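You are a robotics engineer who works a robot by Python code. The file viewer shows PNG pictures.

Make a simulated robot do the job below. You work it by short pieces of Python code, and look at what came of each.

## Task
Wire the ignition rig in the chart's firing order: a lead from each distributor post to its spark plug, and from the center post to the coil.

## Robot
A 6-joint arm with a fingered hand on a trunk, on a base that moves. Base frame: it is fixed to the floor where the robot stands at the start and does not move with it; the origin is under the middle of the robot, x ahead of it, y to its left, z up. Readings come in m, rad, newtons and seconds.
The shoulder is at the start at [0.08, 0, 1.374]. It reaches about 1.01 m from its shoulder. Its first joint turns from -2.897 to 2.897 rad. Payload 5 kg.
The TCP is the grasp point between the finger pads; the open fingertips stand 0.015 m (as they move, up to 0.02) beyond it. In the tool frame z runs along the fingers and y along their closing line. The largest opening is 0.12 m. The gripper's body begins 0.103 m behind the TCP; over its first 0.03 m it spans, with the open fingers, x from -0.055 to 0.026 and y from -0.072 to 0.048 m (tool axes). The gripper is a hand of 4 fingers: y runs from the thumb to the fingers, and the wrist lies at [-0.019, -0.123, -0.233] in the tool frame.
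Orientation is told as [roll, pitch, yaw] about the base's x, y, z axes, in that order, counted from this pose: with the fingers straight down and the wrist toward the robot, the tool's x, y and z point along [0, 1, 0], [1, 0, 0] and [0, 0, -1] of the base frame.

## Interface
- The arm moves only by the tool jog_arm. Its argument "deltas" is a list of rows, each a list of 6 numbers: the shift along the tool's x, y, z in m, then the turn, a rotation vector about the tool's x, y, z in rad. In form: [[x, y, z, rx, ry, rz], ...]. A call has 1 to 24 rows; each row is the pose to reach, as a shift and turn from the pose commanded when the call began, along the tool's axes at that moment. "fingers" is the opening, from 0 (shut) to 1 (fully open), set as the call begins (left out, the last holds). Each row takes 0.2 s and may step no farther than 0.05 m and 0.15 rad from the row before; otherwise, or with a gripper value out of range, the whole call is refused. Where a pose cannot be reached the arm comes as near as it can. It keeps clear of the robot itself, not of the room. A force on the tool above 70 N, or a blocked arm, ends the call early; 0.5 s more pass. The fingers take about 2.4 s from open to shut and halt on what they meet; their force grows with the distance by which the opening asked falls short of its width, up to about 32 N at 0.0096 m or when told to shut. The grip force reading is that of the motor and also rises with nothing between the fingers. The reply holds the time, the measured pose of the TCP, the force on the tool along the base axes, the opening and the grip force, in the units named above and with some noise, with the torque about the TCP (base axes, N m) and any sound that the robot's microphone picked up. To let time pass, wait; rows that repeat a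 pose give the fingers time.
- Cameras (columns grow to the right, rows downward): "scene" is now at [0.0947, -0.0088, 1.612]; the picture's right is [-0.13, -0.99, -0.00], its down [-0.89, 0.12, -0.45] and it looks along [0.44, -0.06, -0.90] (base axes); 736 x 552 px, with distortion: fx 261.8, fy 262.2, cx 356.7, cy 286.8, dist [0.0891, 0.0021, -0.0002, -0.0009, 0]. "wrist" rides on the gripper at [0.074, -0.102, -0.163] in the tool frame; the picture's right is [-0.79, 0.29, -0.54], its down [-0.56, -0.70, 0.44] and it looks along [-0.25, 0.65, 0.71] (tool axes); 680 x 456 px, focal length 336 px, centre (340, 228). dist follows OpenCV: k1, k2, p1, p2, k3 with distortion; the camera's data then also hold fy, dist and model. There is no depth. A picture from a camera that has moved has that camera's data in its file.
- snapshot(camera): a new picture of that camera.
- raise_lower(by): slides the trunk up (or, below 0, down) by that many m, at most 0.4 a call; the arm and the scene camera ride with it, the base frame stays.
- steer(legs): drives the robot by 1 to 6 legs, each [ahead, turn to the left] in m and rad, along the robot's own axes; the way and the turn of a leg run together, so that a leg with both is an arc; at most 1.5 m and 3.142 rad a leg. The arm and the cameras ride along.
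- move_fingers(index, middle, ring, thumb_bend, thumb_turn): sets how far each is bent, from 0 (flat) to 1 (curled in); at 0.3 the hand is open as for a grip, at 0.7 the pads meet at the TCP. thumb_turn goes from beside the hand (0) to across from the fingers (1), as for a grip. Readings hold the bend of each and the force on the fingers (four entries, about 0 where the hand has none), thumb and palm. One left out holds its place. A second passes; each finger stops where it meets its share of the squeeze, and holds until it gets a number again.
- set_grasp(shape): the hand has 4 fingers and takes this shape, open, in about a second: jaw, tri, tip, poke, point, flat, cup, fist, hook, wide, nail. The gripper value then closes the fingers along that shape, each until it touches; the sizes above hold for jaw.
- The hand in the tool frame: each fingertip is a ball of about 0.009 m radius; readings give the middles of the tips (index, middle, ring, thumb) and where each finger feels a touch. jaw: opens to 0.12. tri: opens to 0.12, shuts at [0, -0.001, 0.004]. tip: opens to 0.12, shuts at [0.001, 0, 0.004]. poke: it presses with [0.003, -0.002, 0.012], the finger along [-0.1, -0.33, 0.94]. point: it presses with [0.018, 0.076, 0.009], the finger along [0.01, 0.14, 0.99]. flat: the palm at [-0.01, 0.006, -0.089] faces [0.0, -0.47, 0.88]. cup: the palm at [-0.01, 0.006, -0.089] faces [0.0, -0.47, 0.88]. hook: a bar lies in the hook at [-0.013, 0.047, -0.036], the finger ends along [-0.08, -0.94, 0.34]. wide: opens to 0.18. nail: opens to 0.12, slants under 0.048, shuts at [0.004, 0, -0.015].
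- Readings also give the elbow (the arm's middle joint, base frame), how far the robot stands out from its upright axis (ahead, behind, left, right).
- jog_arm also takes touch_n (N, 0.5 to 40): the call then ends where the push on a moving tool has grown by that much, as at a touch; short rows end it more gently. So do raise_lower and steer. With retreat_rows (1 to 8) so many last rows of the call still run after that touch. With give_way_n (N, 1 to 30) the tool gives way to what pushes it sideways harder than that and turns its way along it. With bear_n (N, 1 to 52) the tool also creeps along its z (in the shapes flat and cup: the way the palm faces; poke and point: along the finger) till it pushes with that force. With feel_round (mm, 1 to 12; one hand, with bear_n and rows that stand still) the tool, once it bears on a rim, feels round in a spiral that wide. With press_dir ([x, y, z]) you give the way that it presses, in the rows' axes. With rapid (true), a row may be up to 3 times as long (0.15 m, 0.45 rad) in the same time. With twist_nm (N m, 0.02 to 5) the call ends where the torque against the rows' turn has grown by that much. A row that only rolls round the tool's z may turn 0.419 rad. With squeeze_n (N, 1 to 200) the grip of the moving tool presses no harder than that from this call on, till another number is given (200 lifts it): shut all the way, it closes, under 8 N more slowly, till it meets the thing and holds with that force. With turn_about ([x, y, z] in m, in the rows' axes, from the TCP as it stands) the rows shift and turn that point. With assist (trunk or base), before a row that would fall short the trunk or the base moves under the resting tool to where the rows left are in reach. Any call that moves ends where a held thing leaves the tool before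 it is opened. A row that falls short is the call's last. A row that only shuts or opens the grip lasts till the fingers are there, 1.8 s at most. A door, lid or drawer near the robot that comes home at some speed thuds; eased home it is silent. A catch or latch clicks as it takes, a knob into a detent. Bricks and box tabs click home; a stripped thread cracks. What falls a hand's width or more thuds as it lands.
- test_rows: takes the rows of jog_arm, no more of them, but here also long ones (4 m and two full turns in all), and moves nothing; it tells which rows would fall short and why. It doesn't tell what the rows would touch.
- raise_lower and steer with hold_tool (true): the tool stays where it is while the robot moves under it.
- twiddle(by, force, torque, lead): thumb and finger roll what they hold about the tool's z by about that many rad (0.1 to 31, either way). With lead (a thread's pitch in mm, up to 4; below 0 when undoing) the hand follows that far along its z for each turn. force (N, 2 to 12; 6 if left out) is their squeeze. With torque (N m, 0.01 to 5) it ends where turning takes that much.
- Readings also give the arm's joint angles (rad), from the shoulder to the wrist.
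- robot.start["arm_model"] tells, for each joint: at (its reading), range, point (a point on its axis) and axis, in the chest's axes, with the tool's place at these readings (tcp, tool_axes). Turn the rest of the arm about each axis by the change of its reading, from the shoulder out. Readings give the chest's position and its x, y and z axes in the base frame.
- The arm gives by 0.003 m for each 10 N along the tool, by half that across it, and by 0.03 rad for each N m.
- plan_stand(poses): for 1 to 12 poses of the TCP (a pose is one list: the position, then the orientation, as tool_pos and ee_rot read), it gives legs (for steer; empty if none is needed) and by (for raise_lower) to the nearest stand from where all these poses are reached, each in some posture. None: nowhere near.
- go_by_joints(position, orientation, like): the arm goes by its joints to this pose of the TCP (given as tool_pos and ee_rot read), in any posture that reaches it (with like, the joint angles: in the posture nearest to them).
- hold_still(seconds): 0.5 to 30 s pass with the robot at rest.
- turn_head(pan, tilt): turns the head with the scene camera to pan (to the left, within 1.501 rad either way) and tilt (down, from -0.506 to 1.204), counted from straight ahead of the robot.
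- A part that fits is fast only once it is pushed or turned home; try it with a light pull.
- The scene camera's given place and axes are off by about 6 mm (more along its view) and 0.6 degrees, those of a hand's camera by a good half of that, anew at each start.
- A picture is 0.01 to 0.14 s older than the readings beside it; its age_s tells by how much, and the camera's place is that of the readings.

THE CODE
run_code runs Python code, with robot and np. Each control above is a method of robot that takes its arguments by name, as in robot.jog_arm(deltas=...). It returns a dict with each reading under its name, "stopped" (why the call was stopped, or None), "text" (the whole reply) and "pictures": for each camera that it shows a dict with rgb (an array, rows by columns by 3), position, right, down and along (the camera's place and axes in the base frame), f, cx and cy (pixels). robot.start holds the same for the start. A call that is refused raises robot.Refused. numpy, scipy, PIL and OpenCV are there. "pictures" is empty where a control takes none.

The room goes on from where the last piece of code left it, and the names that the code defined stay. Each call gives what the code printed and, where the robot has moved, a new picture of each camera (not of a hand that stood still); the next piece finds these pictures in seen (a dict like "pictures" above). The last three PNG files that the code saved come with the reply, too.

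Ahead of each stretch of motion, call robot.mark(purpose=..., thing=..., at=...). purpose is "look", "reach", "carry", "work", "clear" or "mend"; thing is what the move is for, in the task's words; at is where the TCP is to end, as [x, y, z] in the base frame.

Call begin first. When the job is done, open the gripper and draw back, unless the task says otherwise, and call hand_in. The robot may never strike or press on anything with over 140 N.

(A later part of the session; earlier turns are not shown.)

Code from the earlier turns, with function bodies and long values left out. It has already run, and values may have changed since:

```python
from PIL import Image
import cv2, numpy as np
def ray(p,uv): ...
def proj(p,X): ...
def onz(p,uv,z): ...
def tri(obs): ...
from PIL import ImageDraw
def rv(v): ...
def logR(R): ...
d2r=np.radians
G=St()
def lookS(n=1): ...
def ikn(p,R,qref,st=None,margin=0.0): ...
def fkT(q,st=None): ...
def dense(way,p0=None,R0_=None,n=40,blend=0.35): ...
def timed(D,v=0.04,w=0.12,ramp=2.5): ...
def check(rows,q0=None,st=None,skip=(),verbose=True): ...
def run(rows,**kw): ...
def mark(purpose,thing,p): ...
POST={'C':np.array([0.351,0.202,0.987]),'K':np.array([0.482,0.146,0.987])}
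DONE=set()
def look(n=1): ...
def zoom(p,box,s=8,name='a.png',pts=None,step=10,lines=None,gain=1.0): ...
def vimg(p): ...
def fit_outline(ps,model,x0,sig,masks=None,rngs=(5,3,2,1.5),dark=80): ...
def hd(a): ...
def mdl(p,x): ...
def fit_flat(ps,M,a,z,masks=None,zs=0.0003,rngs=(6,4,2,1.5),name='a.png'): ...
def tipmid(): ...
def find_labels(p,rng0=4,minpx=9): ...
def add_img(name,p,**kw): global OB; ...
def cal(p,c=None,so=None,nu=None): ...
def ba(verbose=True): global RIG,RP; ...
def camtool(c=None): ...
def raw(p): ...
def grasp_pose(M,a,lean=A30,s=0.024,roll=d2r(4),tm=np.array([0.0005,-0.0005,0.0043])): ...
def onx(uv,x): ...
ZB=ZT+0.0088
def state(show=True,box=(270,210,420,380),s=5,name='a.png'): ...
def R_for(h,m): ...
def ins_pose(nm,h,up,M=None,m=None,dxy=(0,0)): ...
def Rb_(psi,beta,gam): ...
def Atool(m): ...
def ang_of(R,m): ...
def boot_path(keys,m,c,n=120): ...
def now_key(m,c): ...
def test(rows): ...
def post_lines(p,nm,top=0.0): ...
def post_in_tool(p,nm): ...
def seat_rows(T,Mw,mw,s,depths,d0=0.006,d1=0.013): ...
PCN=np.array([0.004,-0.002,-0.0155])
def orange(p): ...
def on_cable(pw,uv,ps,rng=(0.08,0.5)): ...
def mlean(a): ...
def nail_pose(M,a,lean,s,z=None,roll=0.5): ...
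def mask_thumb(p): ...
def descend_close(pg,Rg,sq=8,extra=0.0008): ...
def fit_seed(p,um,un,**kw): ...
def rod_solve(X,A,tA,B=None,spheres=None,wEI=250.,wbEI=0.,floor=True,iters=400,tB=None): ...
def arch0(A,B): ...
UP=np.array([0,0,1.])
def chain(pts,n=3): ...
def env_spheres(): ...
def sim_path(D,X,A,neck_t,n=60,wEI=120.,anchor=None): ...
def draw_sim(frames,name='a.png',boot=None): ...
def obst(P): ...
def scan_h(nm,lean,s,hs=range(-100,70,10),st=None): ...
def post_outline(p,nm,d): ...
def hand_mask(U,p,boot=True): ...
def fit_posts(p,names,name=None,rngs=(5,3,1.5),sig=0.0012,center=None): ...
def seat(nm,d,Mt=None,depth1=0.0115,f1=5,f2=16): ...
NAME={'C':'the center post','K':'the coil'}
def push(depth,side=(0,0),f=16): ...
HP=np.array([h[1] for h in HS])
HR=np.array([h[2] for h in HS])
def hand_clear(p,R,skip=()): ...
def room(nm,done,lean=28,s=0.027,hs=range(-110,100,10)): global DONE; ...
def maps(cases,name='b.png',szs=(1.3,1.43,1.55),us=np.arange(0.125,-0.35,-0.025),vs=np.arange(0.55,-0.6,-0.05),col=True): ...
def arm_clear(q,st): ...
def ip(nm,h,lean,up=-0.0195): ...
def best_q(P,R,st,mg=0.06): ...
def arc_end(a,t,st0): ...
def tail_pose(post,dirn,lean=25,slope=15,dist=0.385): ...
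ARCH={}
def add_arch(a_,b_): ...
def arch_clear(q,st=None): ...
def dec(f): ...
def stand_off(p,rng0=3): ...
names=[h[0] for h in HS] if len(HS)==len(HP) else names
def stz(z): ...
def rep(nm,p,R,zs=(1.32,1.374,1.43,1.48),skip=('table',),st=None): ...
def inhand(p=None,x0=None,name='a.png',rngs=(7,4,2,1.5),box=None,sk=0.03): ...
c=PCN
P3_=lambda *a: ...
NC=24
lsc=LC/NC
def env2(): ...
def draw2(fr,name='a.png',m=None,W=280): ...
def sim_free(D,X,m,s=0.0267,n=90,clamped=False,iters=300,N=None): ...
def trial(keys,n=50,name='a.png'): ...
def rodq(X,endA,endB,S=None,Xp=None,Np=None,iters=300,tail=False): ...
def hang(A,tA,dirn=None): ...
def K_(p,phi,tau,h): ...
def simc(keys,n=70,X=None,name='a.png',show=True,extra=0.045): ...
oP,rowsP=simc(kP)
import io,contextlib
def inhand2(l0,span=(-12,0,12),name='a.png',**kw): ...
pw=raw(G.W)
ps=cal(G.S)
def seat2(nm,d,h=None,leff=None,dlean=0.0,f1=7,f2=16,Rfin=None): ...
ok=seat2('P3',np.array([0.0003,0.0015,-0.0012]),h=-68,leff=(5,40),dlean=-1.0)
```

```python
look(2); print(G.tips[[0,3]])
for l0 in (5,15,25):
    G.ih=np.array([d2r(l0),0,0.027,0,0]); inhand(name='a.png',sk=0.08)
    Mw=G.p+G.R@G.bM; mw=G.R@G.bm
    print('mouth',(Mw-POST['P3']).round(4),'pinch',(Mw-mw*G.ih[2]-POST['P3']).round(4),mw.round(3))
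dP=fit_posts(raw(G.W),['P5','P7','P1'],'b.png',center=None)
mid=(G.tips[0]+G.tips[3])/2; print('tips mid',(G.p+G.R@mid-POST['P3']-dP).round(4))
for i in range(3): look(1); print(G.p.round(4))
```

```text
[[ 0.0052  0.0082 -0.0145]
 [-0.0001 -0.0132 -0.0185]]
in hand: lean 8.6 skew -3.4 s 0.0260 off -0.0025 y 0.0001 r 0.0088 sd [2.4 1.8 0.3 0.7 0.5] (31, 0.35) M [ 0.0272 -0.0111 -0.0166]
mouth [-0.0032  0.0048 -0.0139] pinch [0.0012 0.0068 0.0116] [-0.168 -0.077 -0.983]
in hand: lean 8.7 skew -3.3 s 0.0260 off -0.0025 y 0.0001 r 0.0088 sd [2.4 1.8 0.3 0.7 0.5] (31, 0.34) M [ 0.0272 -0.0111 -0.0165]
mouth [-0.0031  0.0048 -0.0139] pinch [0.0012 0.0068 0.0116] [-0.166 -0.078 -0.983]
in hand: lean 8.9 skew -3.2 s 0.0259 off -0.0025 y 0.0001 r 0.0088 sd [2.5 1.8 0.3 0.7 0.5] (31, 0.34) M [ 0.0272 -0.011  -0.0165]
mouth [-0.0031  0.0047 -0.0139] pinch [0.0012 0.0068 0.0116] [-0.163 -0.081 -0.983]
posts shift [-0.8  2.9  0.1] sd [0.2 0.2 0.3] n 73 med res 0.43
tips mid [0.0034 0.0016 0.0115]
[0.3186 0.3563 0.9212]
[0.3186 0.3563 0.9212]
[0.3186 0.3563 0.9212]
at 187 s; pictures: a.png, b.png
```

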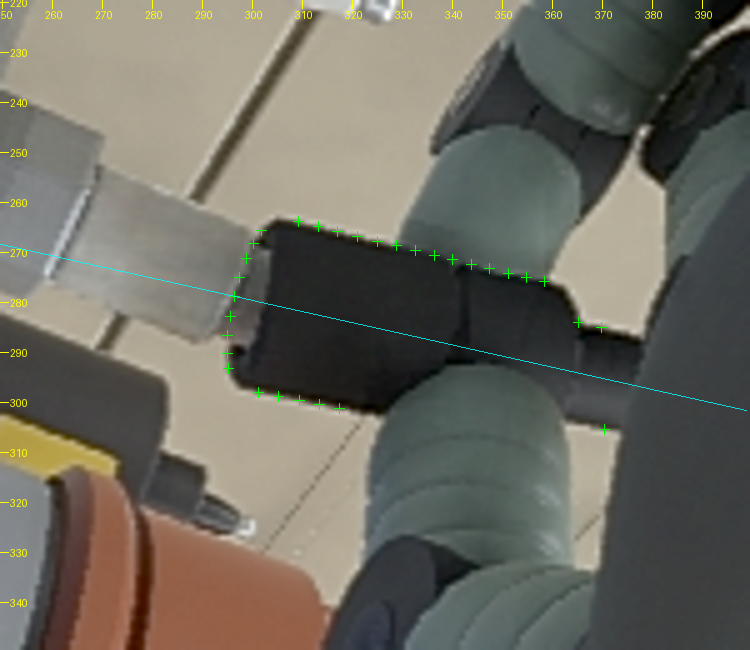

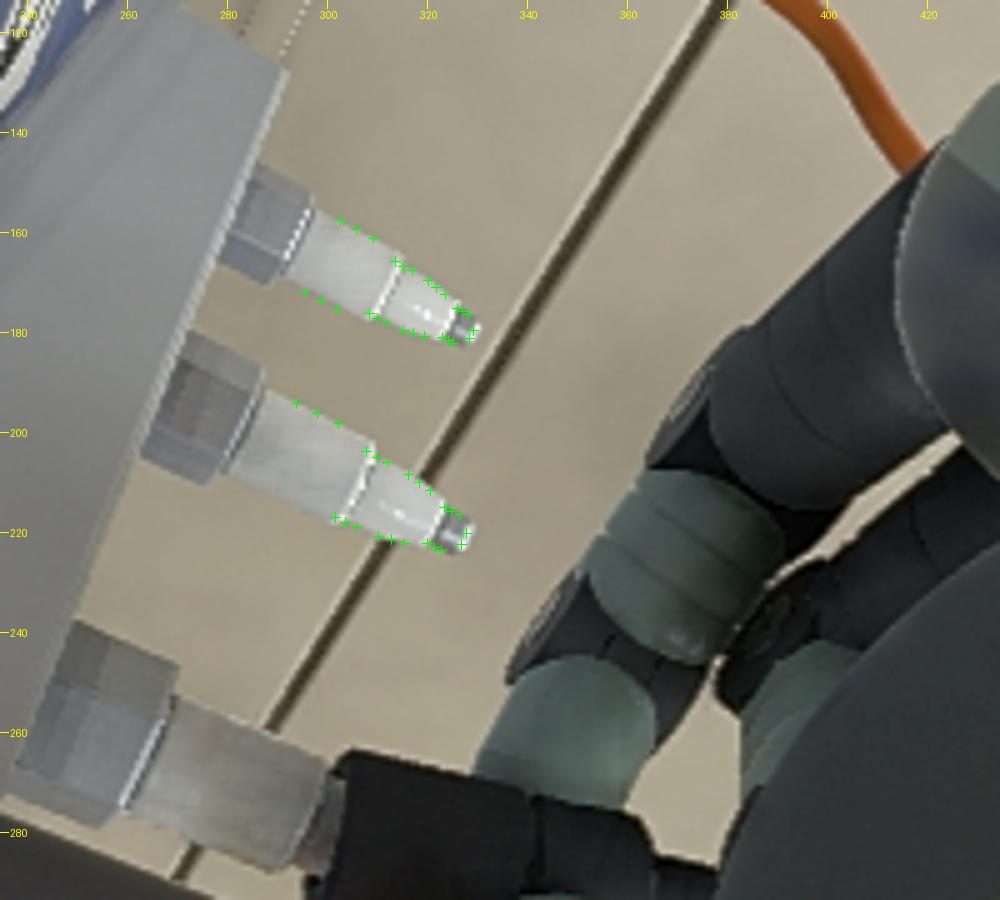

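```python
p1=G.p.copy(); R_=G.R.copy(); s=np.array([-0.004,-0.0022,0])
rows=[(p1+s*0.6,R_),(p1+s-[0,0,0.001],R_)]+[(p1+s-[0,0,k],R_) for k in np.arange(0.003,0.0125,0.0018)]
r=run(rows,touch_n=17,squeeze_n=30); print(G.p-p1,r.get('heard'),r['finger forces'],G.tips[[0,3]])
look(1); zoom(G.W,(220,180,420,360),5,'a.png',gain=1.4)
```

```text
t 188.9 p [0.3156 0.353  0.9122] F [ 5.7 -2.  23.5] w 0.0034 grip 30.0 stop None {'touch': [[0.0051, 0.0076, -0.0147], None, None, [-0.0019, -0.0084, -0.0177]], 'heard': 'snap'}
[-0.003  -0.0033 -0.009 ] snap [27.3, 0.0, 0.1, 0.0, 22.4, 0.0] [[ 0.0056  0.01   -0.0152]
 [-0.0033 -0.0119 -0.0181]]
at 189 s; pictures: scene, wrist, a.png
```

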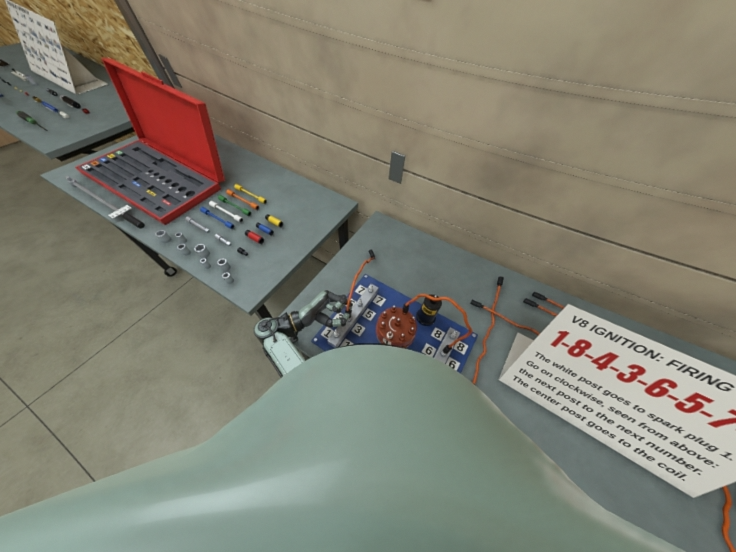

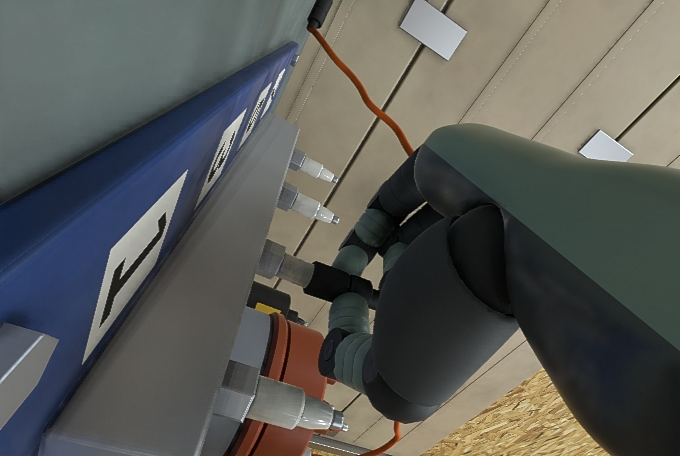

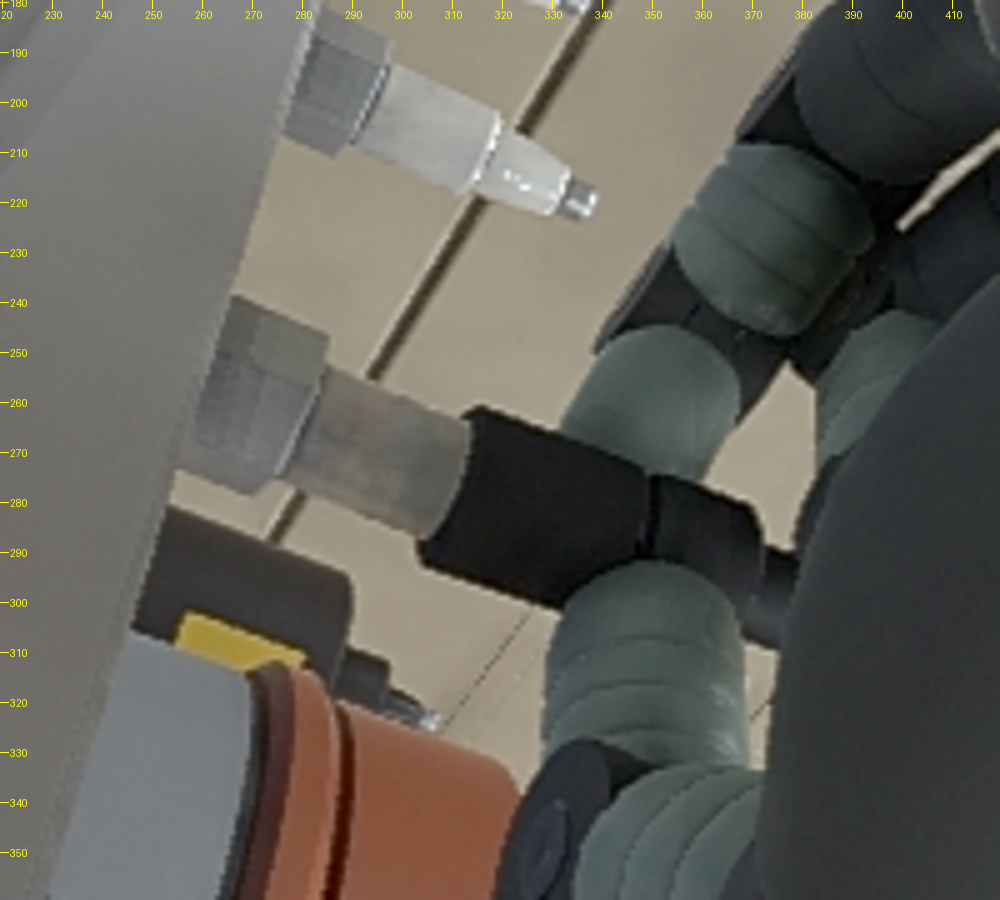

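```python
DONE.add('P3'); lookS(3); look(2)
zoom(G.S,(335,235,395,300),12,'a.png'); zoom(G.W,(280,0,440,160),6,'b.png')
ps=cal(G.S); pw=raw(G.W)
```

```text
at 189 s; pictures: a.png, b.png
```

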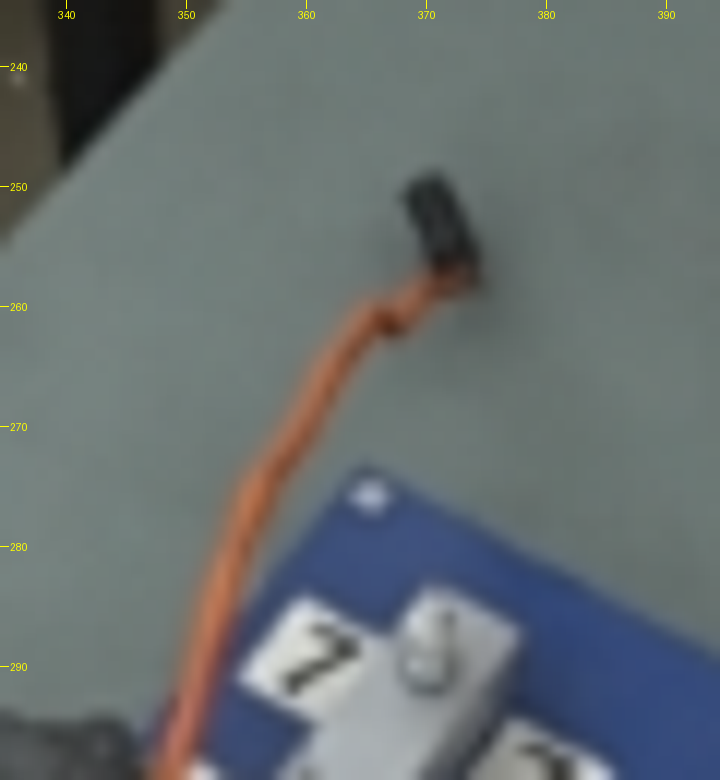

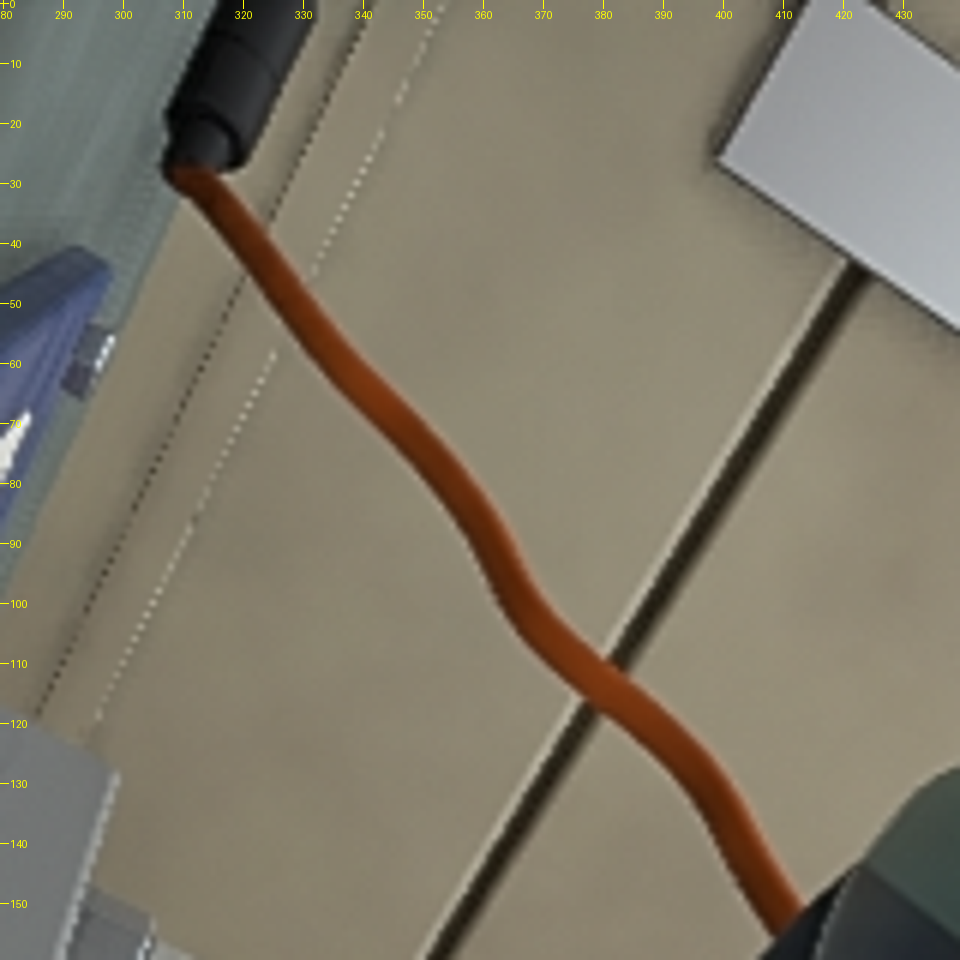

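```python
def ray1(p,uv):
    d=ray(p,np.array(uv,float)); d=np.ravel(d[-1] if isinstance(d,tuple) else d); return d/np.linalg.norm(d)
def curve3(pa,UA,pb,UB):
    """3D points of a curve: for each pixel of UA the depth whose image in pb lies on the polyline UB"""
    UB=np.array(UB,float); B=np.concatenate([np.linspace(a,b,40) for a,b in zip(UB[:-1],UB[1:])]); out=[]
    for uv in UA:
        t=np.arange(0.08,1.3,0.001); P=pa['position']+t[:,None]*ray1(pa,uv); ok=(P-pb['position'])@pb['along']>0.03
        P=P[ok]; e=np.linalg.norm(proj(pb,P)[:,None]-B[None],axis=2).min(1); out.append(np.r_[P[e.argmin()],e.min()])
    return np.array(out)
C3=curve3(pw,[(311,29),(323,43),(335,58),(349,74),(361,91),(368,104),(381,114),(398,129),(411,152)],ps,[(373,258),(370,259),(367,261),(364,262),(361,267),(358,273),(355,277),(352,287),(349,298)])
print(C3.round(3))
Mt_,at_=fit_seed(ps,np.array([369.5,249.5]),np.array([373,258.]),rngs=(2,1.5,1),name=None)
print(onz(ps,np.array([369.5,249.5]),ZB),onz(ps,np.array([373,258.]),ZB))
A2=POST['P3']+[0,0,0.023]; Bn=Mt_-hd(at_)*0.0425; Bn[2]=0.826
Xc=rodq(oP[-1][0][:NC+1],(A2,UP),(Bn,None),iters=3000)[0]; print(Xc[::3].round(3))
def cab_clear(p,R,X,q=None,st=None):
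    Xd=np.concatenate([np.linspace(a,b,5) for a,b in zip(X[:-1],X[1:])])
    d=np.linalg.norm((p+HP@R.T)[:,None]-Xd[None],axis=2)-HR[:,None]-0.0035; i=d.min(1).argmin(); o=[round(float(d.min()),4),names[i]]
    if q is not None:
        pts=fkT(q,st)[2]; t=np.linspace(0,1,7)[:,None]; P=pts[2]*(1-t)+pts[4]*t
        o.append(round(float((np.linalg.norm(P[:,None]-Xd[None],axis=2)-np.array([.065,.055,.05,.05,.05,.055,.06])[:,None]).min()),3))
    return o
Cm=C3[C3[:,3]<1.5,:3]
for ln in (-25,-15,-5,5,15):
    p,R=nail_pose(Mt_,at_,ln,0.0265,roll=1.5); o=[]
    for z in (1.33,1.38,1.43):
        q=best_q(p,R,stz(z)); o.append(None if q is None else (q[[2,4,5]].round(2).tolist(),cab_clear(p,R,Xc,q,stz(z))[2]))
    print(ln,cab_clear(p,R,Xc[:-1]),cab_clear(p,R,Cm[1:]),o)
```

```text
[[0.497 0.458 0.835 0.019]
 [0.584 0.448 0.848 0.056]
 [0.57  0.443 0.866 0.057]
 [0.549 0.439 0.885 0.023]
 [0.487 0.438 0.895 0.021]
 [0.476 0.434 0.904 0.018]
 [0.486 0.431 0.921 0.05 ]
 [0.492 0.426 0.944 0.535]
 [0.479 0.416 0.963 0.056]]
boot [0.6314 0.4826 0.8858 0.8283] deg 50.8 sd [0.0007 0.0007 0.0319 0.0002] (46, 0.28)
[0.6355 0.4884 0.8283] [0.6052 0.4518 0.8283]
[[0.308 0.366 0.931]
 [0.329 0.372 0.973]
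 [0.374 0.385 0.987]
 [0.42  0.398 0.977]
 [0.461 0.409 0.954]
 [0.499 0.42  0.924]
 [0.535 0.43  0.892]
 [0.57  0.44  0.859]
 [0.605 0.45  0.826]]
-25 [0.0135, 'thumb'] [0.0197, 'thumb'] [None, None, None]
-15 [0.0133, 'thumb'] [0.0169, 'ring'] [None, None, None]
-5 [0.0131, 'thumb'] [0.0119, 'ring'] [([0.66, -1.49, 1.36], 0.047), None, None]
5 [0.0092, 'ring'] [0.0093, 'ring'] [([0.96, -1.46, 1.38], 0.014), ([0.78, -1.33, 1.47], 0.041), ([0.46, -1.14, 1.62], 0.068)]
15 [0.0062, 'mid'] [0.0061, 'mid'] [([1.14, -1.37, 1.43], -0.004), ([0.99, -1.25, 1.52], 0.013), ([0.78, -1.1, 1.62], 0.032)]
at 189 s; pictures: none, as the robot has not moved
```

```python
def path_clear(rows,cabs=(),skip=(),q0=None,st=None):
    cc=check(rows,q0=q0,st=st,skip=skip)
    if not cc: return None
    for nm,X in list(cabs)+list(ARCH.items()):
        o=[cab_clear(p,R,X,q,st) for (p,R),q in zip(rows,cc['qs'])]
        i=int(np.argmin([x[0] for x in o])); j=int(np.argmin([x[2] for x in o]))
        print('  ',nm,'hand',o[i][:2],i,'arm',o[j][2],j)
    return cc
pg,Rg=nail_pose(Mt_,at_,17,0.0265,roll=1.5)
print(cab_clear(pg,Rg,Xc[:-1]))
p0,R0_=G.p.copy(),G.R.copy(); back=-R0_[:,2]*[1,1,0]; back/=np.linalg.norm(back)
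m=mlean(d2r(10)); k0=now_key(m,c)
keys=[(k0[0]+back*0.004+[0,0,0.004],)+k0[1:],(k0[0]+back*0.035+[0,0,0.02],)+k0[1:],(P3_(0.37,0.46,1.0),d2r(100),d2r(62),0),(P3_(0.50,0.49,1.0),d2r(75),d2r(25),0),(pg+Rg@PCN+[-0.005,0.005,0.10],at_,d2r(-5),0),(pg+Rg@PCN+[0,0,0.05],at_,d2r(-7),0)]
rows=timed(boot_path(keys,m,c),v=0.04,w=0.125); rows[-1]=(pg+[0,0,0.05],Rg)
hold=[(p0+[0,0,0.002],R0_),(p0+[0,0,0.004],R0_),(p0+[0,0,0.004],R0_),(p0+[0,0,0.004],R0_)]
cc=path_clear(rows,[('cab',Xc[2:])],skip=('P3',)); print(np.degrees(k0[1:]),np.degrees(ang_of(Rg,m)))
```

```text
[0.0054, 'mid']
rows 23 clear (0.01, 'cam', 'table', 0) joint margin 0.08 max step 0.13 end q [-0.15  0.58  1.03 -0.57 -1.23  1.53]
   cab hand [0.0287, 'ring'] 0 arm 0.057 22
   P6D4 hand [0.1949, 'idx'] 0 arm 0.125 22
[ -7.1444  80.7797 118.0773] [50.5661 -6.9976 -1.5113]
at 189 s; pictures: none, as the robot has not moved
```

```python
def KR(p,psi,beta,gam=0,m_=None):
    R=Rb_(d2r(psi),d2r(beta),d2r(gam))@Atool(m if m_ is None else m_).T; return (np.array(p,float)-R@PCN,R)
p1=p0+[0,0,0.004]
way=[(p1+back*0.035+[0,0,0.014],R0_),KR((0.375,0.46,1.0),100,60),KR((0.50,0.49,1.0),75,25),(pg+[-0.005,0.005,0.10],Rg),(pg+[0,0,0.05],Rg)]
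rows=timed(dense(way,p1,R0_),v=0.04,w=0.125)
cc=path_clear(rows,[('cab',Xc[2:])],skip=('P3',))
mark('clear','lead on plug 3',p1+back*0.035)
r=run(hold[:3],fingers=0.27); print(G.tips[[0,3]],r['finger forces'])
if cc and r['gripper_width']>0.026:
    mark('reach','free end of second lead',pg)
    rows=timed(dense(way),v=0.04,w=0.125)
    if test(rows):
        r=run(rows); look(2)
        Mt_,at_=fit_flat([raw(G.W)],Mt_,at_,0.8286,[mask_thumb(G.W)],zs=0.0004)
```

```text
rows 21 clear (0.01, 'cam', 'table', 0) joint margin 0.13 max step 0.12 end q [-0.15  0.58  1.03 -0.57 -1.23  1.53]
   cab hand [0.0254, 'ring'] 0 arm 0.057 20
   P6D4 hand [0.192, 'idx'] 0 arm 0.125 20
t 189.9 p [0.3144 0.3539 0.9082] F [ 0.3 -0.3  0.2] w 0.0149 grip 0.0 stop None {}
[[ 0.0049  0.015  -0.0155]
 [-0.003  -0.0183 -0.017 ]] [0.0, 0.1, 0.1, 0.1, 0.0, 0.0]
at 190 s; pictures: scene, wrist
```

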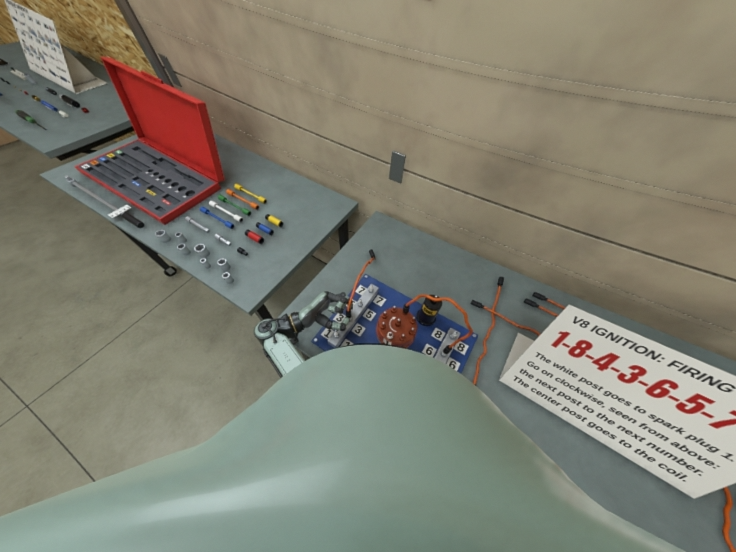

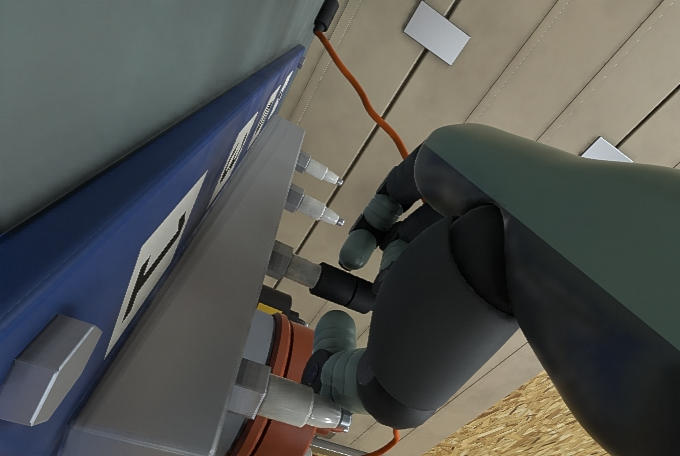

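```python
look(1); print(G.p)
way[0]=(G.p+back*0.035+[0,0,0.022],R0_)
rows=timed(dense(way),v=0.04,w=0.125)
cc=path_clear(rows,[('cab',Xc[2:])],skip=('P3',))
mark('reach','free end of second lead',pg)
if cc and test(rows):
    r=run(rows); look(2)
    Mt_,at_=fit_flat([raw(G.W)],Mt_,at_,0.8286,[mask_thumb(G.W)],zs=0.0004)
```

```text
[0.3155 0.3548 0.9091]
rows 21 clear (0.002, 'cam', 'table', 0) joint margin 0.12 max step 0.12 end q [-0.15  0.58  1.04 -0.57 -1.24  1.52]
   cab hand [0.0281, 'ring'] 0 arm 0.056 20
   P6D4 hand [0.1962, 'idx'] 0 arm 0.124 20
every row is in reach
t 194.8 p [0.6146 0.4607 0.8626] F [ 0.4 -0.4 -0.5] w 0.0326 grip 0.0 stop None {}
boot [0.6321 0.4847 0.8987 0.829 ] deg 51.5 sd [0.0002 0.0002 0.0075 0.0006] (35, 0.24)
at 195 s; pictures: scene, wrist, a.png
```

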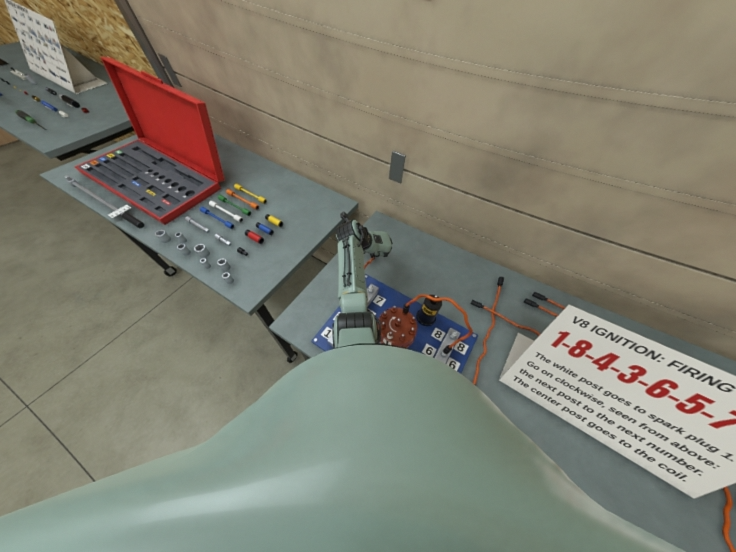

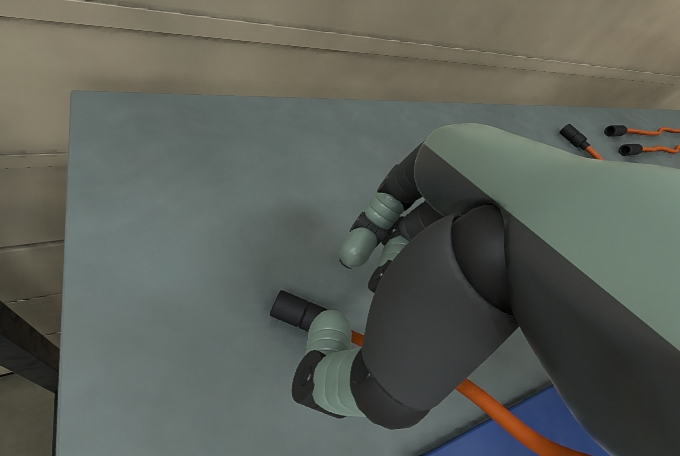

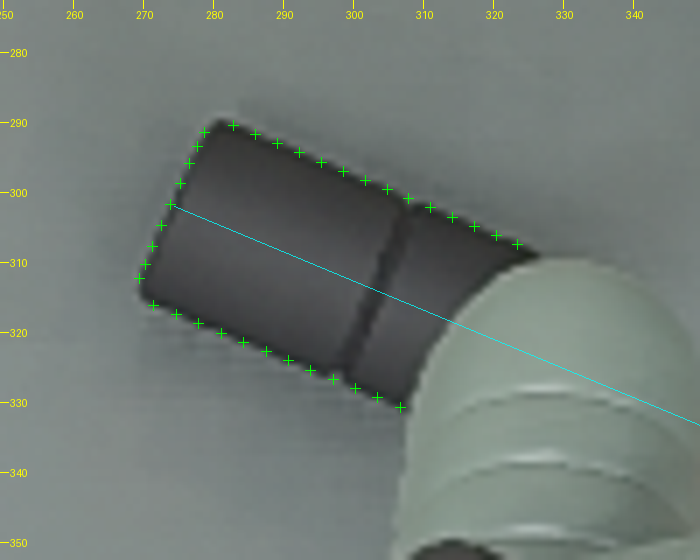

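```python
pg,Rg=nail_pose(Mt_,at_,17,0.0268,roll=1.5)
ok=descend_close(pg,Rg,sq=8)
look(2); G.ih=np.array([d2r(17),0,0.0265,0,0]); inhand(); print(G.tips[[0,3]],G.r.get('touch'))
```

```text
t 198.7 p [0.6184 0.4653 0.8145] F [0.7 0.  0.8] w 0.0325 grip 0.1 stop stopped in row 16: the force on the tool changed by as much as was asked; the commanded pose now lies on the row's line, as far along as the tool got {'touch': [[-0.0013, 0.0188, -0.0066], None, None, None]}
tips over table [0.0091 0.0128] [0.7, 0.0, 0.0, 0.0, 0.0, 0.1]
t 200.9 p [0.6183 0.4655 0.814 ] F [-0.  -0.1  1.5] w 0.0113 grip 3.2 stop None {'touch': [[0.0027, 0.0092, -0.0129], None, None, [0.0029, -0.0099, -0.0161]]}
ff [4.8, 0.0, 0.1, 0.0, 4.0, 0.0] tips over table [0.01   0.0115]
in hand: lean 15.6 skew 0.6 s 0.0265 off -0.0009 y 0.0001 r 0.0089 sd [1.8 1.2 0.2 0.8 0.5] (31, 0.23) M [ 0.0294 -0.0051 -0.0096]
[[ 0.0046  0.0127 -0.0152]
 [ 0.0028 -0.0181 -0.0164]] [[0.0027, 0.0092, -0.0129], None, None, [0.0029, -0.0099, -0.0161]]
at 201 s; pictures: scene, wrist, a.png
```

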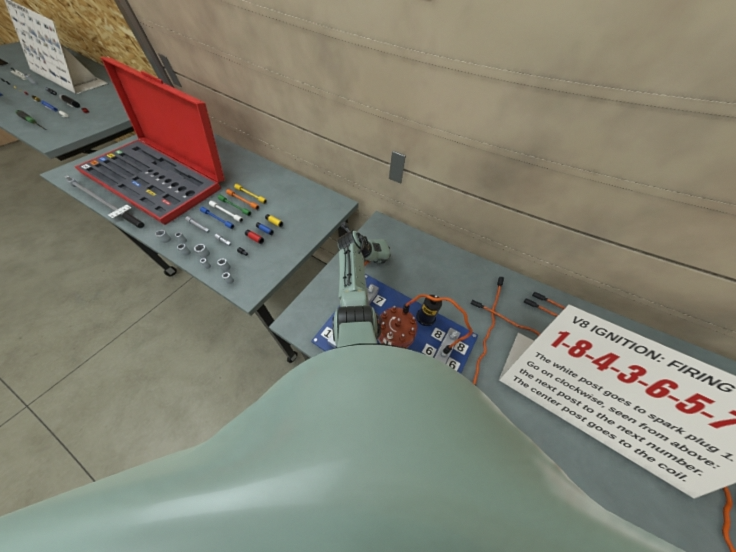

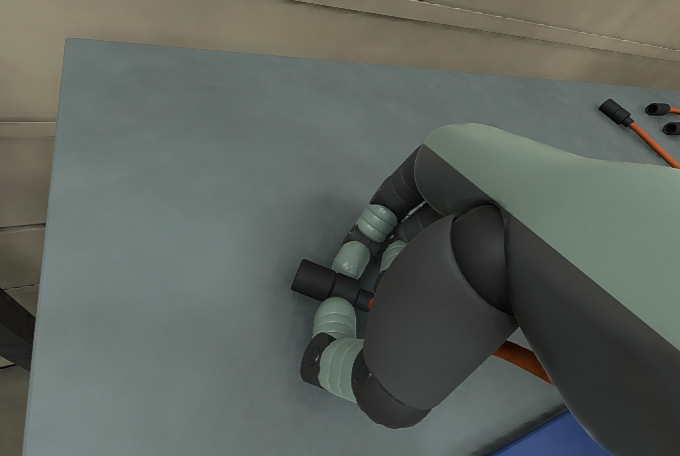

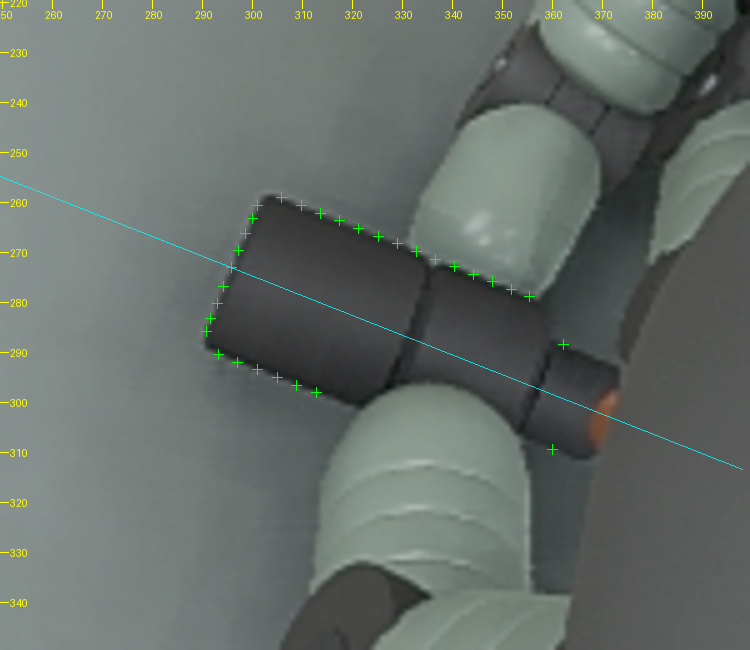

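```python
def sim_anch(D,X,anchor,m,s=0.0267,n=70,clA=True,clB=False,iters=500,q0=None,st=None,skipA=None):
    out=[]; E=env2(); A=POST[anchor]+[0,0,0.023]; E=E[np.linalg.norm(E[:,:3]-A,axis=1)>0.03]
    neck=PCN-m*(0.0425-s); BS=np.array([np.r_[PCN+m*x,0.0088] for x in (0.002,0.009,0.016,0.021)])
    sd=np.r_[0,np.cumsum([max(np.linalg.norm(b[0]-a[0]),0.12*np.linalg.norm(logR(a[1].T@b[1]))) for a,b in zip(D[:-1],D[1:])])]
    q=G.q if q0 is None else q0
    for i in np.minimum(np.searchsorted(sd,np.linspace(0,sd[-1],n)),len(D)-1):
        p,R=D[i]; qn=ikn(p,R,q,st); q=q if qn is None else qn; pts=fkT(q,st)[2]; t=np.linspace(0,0.9,10)[:,None]
        S=np.r_[np.c_[p+HP@R.T,HR],np.c_[p+BS[:,:3]@R.T,BS[:,3]],np.c_[pts[2]*(1-t)+pts[4]*t,np.full(10,0.048)],E]; B=p+R@neck
        X=X+np.linspace(0,1,len(X))[:,None]**2*(B-X[-1])
        X,N,fa,fb=rodq(X,(A,UP if clA else None),(B,-R@m if clB else None),S,iters=iters)
        d=R.T@(X[-2]-X[-1])/lsc; mom=-np.cross(-m*(0.0425-s),R.T@fb)[1]
        if clB: mom+=-2/lsc*np.cross(-m,d)[1]
        out.append((X,S,p,R,mom,d,np.linalg.norm(fb)))
    return out
def draw3(fr,name='a.png',W=300,cen=(0.36,0.28,1.08),span=0.6):
    sh=Image.new('RGB',(W*len(fr),W*3),(235,235,235)); D=ImageDraw.Draw(sh); k=W/span
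    for j,(X,S,p,R,*_) in enumerate(fr):
        for row,(a,b) in enumerate((((0,-1,0),(-1,0,0)),((0,-1,0),(0,0,-1)),((1,0,0),(0,0,-1)))):
            f=lambda P:(j*W+W/2+np.dot(P[:3]-np.array(cen),a)*k,row*W+W/2+np.dot(P[:3]-np.array(cen),b)*k)
            for s in S:
                x,y=f(s)
                if j*W<x<(j+1)*W and row*W<y<(row+1)*W: D.ellipse((x-s[3]*k,y-s[3]*k,x+s[3]*k,y+s[3]*k),outline=(120,150,130))
            D.line([f(P) for P in X],fill=(230,90,20),width=3); D.line([(0,row*W),(W*len(fr),row*W)],fill=(0,0,0))
        D.line([(j*W,0),(j*W,3*W)],fill=(0,0,0))
    sh.save(name)
def tryA(keys,X,anchor,name='a.png',n=70,v=0.045,w=0.135,**kw):
    D=boot_path(keys,m,c,n=400); rows=timed(D,v=v,w=w); cc=check(rows,q0=kw.get('q0'),st=kw.get('st'))
    if cc: Q=np.array(cc['qs']); print('q2 min %.2f q6 min %.2f q7'%(Q[:,1].min(),Q[:,4].min()),Q[:,5].min().round(2),Q[:,5].max().round(2),'arch',min(min(arch_clear(q,kw.get('st')).values()) for q in Q))
    o_=sim_anch(D,X,anchor,m,n=n,**kw)
    for o in o_[::7]+[o_[-1]]: print((o[2]+o[3]@PCN).round(3),'dist %.3f'%np.linalg.norm(o[0][0]-o[0][-1]),'dir',o[5].round(2),'mom %.1f F %.0f'%(o[4],o[6]))
    draw3([o_[i] for i in (n*3//10,n//2,n*13//20,n*4//5,n-1)],name); return o_,rows
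def KB(p,psi,beta,gam=0): return (np.array(p,float),d2r(psi),d2r(beta),d2r(gam))
m=mlean(d2r(16)); k0=now_key(m,c); print(np.degrees(k0[1:]))
top=POST['D3']+[0,0,0.027]
k1=[k0,KB(k0[0]+[-0.003,0,0.03],52,2),KB((0.57,0.47,0.98),75,20),KB((0.45,0.465,1.15),120,50),KB((0.33,0.43,1.23),155,75),KB((0.275,0.345,1.225),165,88),KB((0.315,0.265,1.15),145,90),KB(top+[-0.006,0,0.07],124,90),KB(top+[0,0,0.03],120,90)]
o1,rows1=tryA(k1,Xc,'P3')
```

```text
[51.7085 -1.3386 -1.6126]
row 19 of 29 unreachable [0.3088 0.3864 1.2261] last q [-0.6845  0.2684  2.5395 -0.7992 -1.7392 -0.9959]
[0.616 0.465 0.829] dist 0.327 dir [-0.39 -0.46 -0.8 ] mom 0.7 F 69
[0.599 0.467 0.916] dist 0.296 dir [-0.45 -0.47 -0.76] mom -0.1 F 43
[0.562 0.47  0.997] dist 0.276 dir [-0.45 -0.63 -0.63] mom 0.1 F 78
[0.517 0.469 1.072] dist 0.273 dir [-0.39 -0.81 -0.43] mom 0.4 F 91
[0.46  0.466 1.14 ] dist 0.285 dir [-0.18 -0.96 -0.2 ] mom 0.6 F 96
[0.394 0.455 1.202] dist 0.310 dir [ 0.02 -0.99  0.14] mom 0.4 F 108
[0.318 0.421 1.23 ] dist 0.319 dir [ 0.11 -0.82  0.55] mom 0.2 F 118
[0.275 0.342 1.225] dist 0.312 dir [0.15 0.74 0.65] mom 0.4 F 107
[0.301 0.281 1.174] dist 0.272 dir [-0.01  0.96 -0.27] mom -0.5 F 107
[0.351 0.245 1.112] dist 0.235 dir [-0.38  0.83 -0.4 ] mom -2.2 F 171
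[0.375 0.24  1.042] dist 0.191 dir [-0.39  0.85 -0.36] mom -2.1 F 135
at 201 s; pictures: a.png
```

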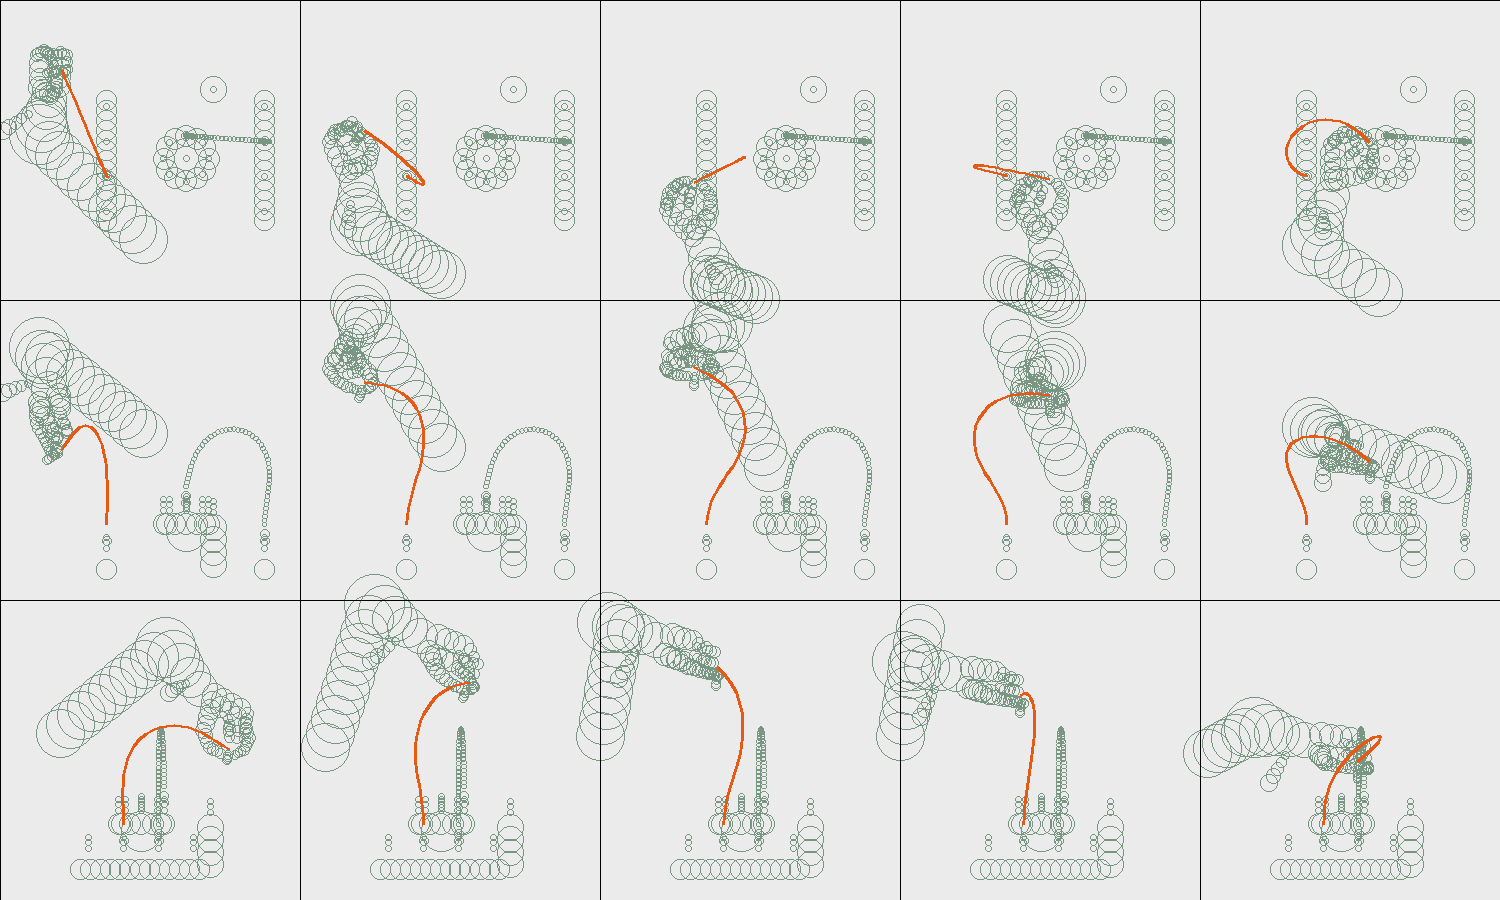

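```python
k2=[k0,KB(k0[0]+[-0.003,0,0.03],52,2),KB((0.565,0.47,0.99),72,22),KB((0.44,0.47,1.16),110,55),KB((0.33,0.43,1.235),130,80),KB((0.295,0.34,1.23),130,90),KB((0.32,0.265,1.16),125,90),KB(top+[-0.006,0,0.07],120,90),KB(top+[0,0,0.03],120,90)]
o2,rows2=tryA(k2,Xc,'P3',name='a.png')
k3=[k0,KB(k0[0]+[-0.003,0,0.03],52,2),KB((0.57,0.46,1.0),75,22),KB((0.49,0.43,1.17),125,52),KB((0.43,0.36,1.23),165,72),KB((0.39,0.28,1.19),165,85),KB(top+[0,0,0.085],140,90),KB(top+[0,0,0.03],120,90)]
o3,rows3=tryA(k3,Xc,'P3',name='b.png')
```

```text
rows 26 clear (0.009, 'idx', 'table', 0) joint margin 0.06 max step 0.18 end q [-0.46 -0.16  2.15 -1.27 -1.46 -0.29]
q2 min -0.16 q6 min -1.91 q7 -0.87 1.59 arch 0.032
[0.616 0.465 0.829] dist 0.327 dir [-0.39 -0.46 -0.8 ] mom 0.7 F 69
[0.599 0.467 0.916] dist 0.296 dir [-0.46 -0.46 -0.76] mom -0.1 F 44
[0.562 0.47  0.996] dist 0.275 dir [-0.51 -0.58 -0.63] mom 0.1 F 78
[0.517 0.47  1.07 ] dist 0.272 dir [-0.52 -0.76 -0.39] mom 0.5 F 91
[0.461 0.47  1.139] dist 0.285 dir [-0.37 -0.92 -0.07] mom 0.8 F 95
[0.397 0.463 1.198] dist 0.310 dir [-0.09 -0.96  0.25] mom 0.7 F 96
[0.327 0.427 1.235] dist 0.325 dir [ 0.15 -0.77  0.62] mom 0.5 F 102
[0.295 0.346 1.231] dist 0.316 dir [0.27 0.79 0.54] mom -0.3 F 145
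[0.311 0.278 1.181] dist 0.280 dir [ 0.13  0.94 -0.3 ] mom -1.0 F 104
[0.355 0.244 1.111] dist 0.235 dir [-0.16  0.95 -0.25] mom -2.3 F 158
[0.375 0.24  1.042] dist 0.191 dir [-0.39  0.85 -0.36] mom -2.1 F 135
row 20 of 30 unreachable [0.4284 0.3268 1.2164] last q [-0.1376  0.3466  2.5105 -0.1403 -1.7674 -1.1259]
[0.616 0.465 0.829] dist 0.327 dir [-0.39 -0.46 -0.8 ] mom 0.7 F 69
[0.604 0.464 0.905] dist 0.300 dir [-0.45 -0.45 -0.77] mom -0.1 F 35
[0.58  0.461 0.975] dist 0.283 dir [-0.47 -0.58 -0.67] mom 0.0 F 69
[0.553 0.456 1.043] dist 0.282 dir [-0.43 -0.77 -0.47] mom 0.3 F 82
[0.523 0.447 1.112] dist 0.298 dir [-0.18 -0.95 -0.24] mom 0.4 F 86
[0.486 0.428 1.175] dist 0.320 dir [-0.   -1.    0.08] mom -0.3 F 118
[0.449 0.386 1.224] dist 0.341 dir [ 0.34 -0.6   0.72] mom -2.4 F 261
[0.41  0.323 1.217] dist 0.322 dir [ 0.43 -0.51  0.74] mom -1.8 F 214
[0.385 0.268 1.173] dist 0.287 dir [ 0.39 -0.54  0.74] mom -2.0 F 221
[0.375 0.241 1.106] dist 0.238 dir [ 0.41 -0.34 -0.84] mom -1.4 F 91
[0.375 0.24  1.042] dist 0.191 dir [ 0.64 -0.58 -0.5 ] mom 3.5 F 478
at 201 s; pictures: a.png, b.png
```

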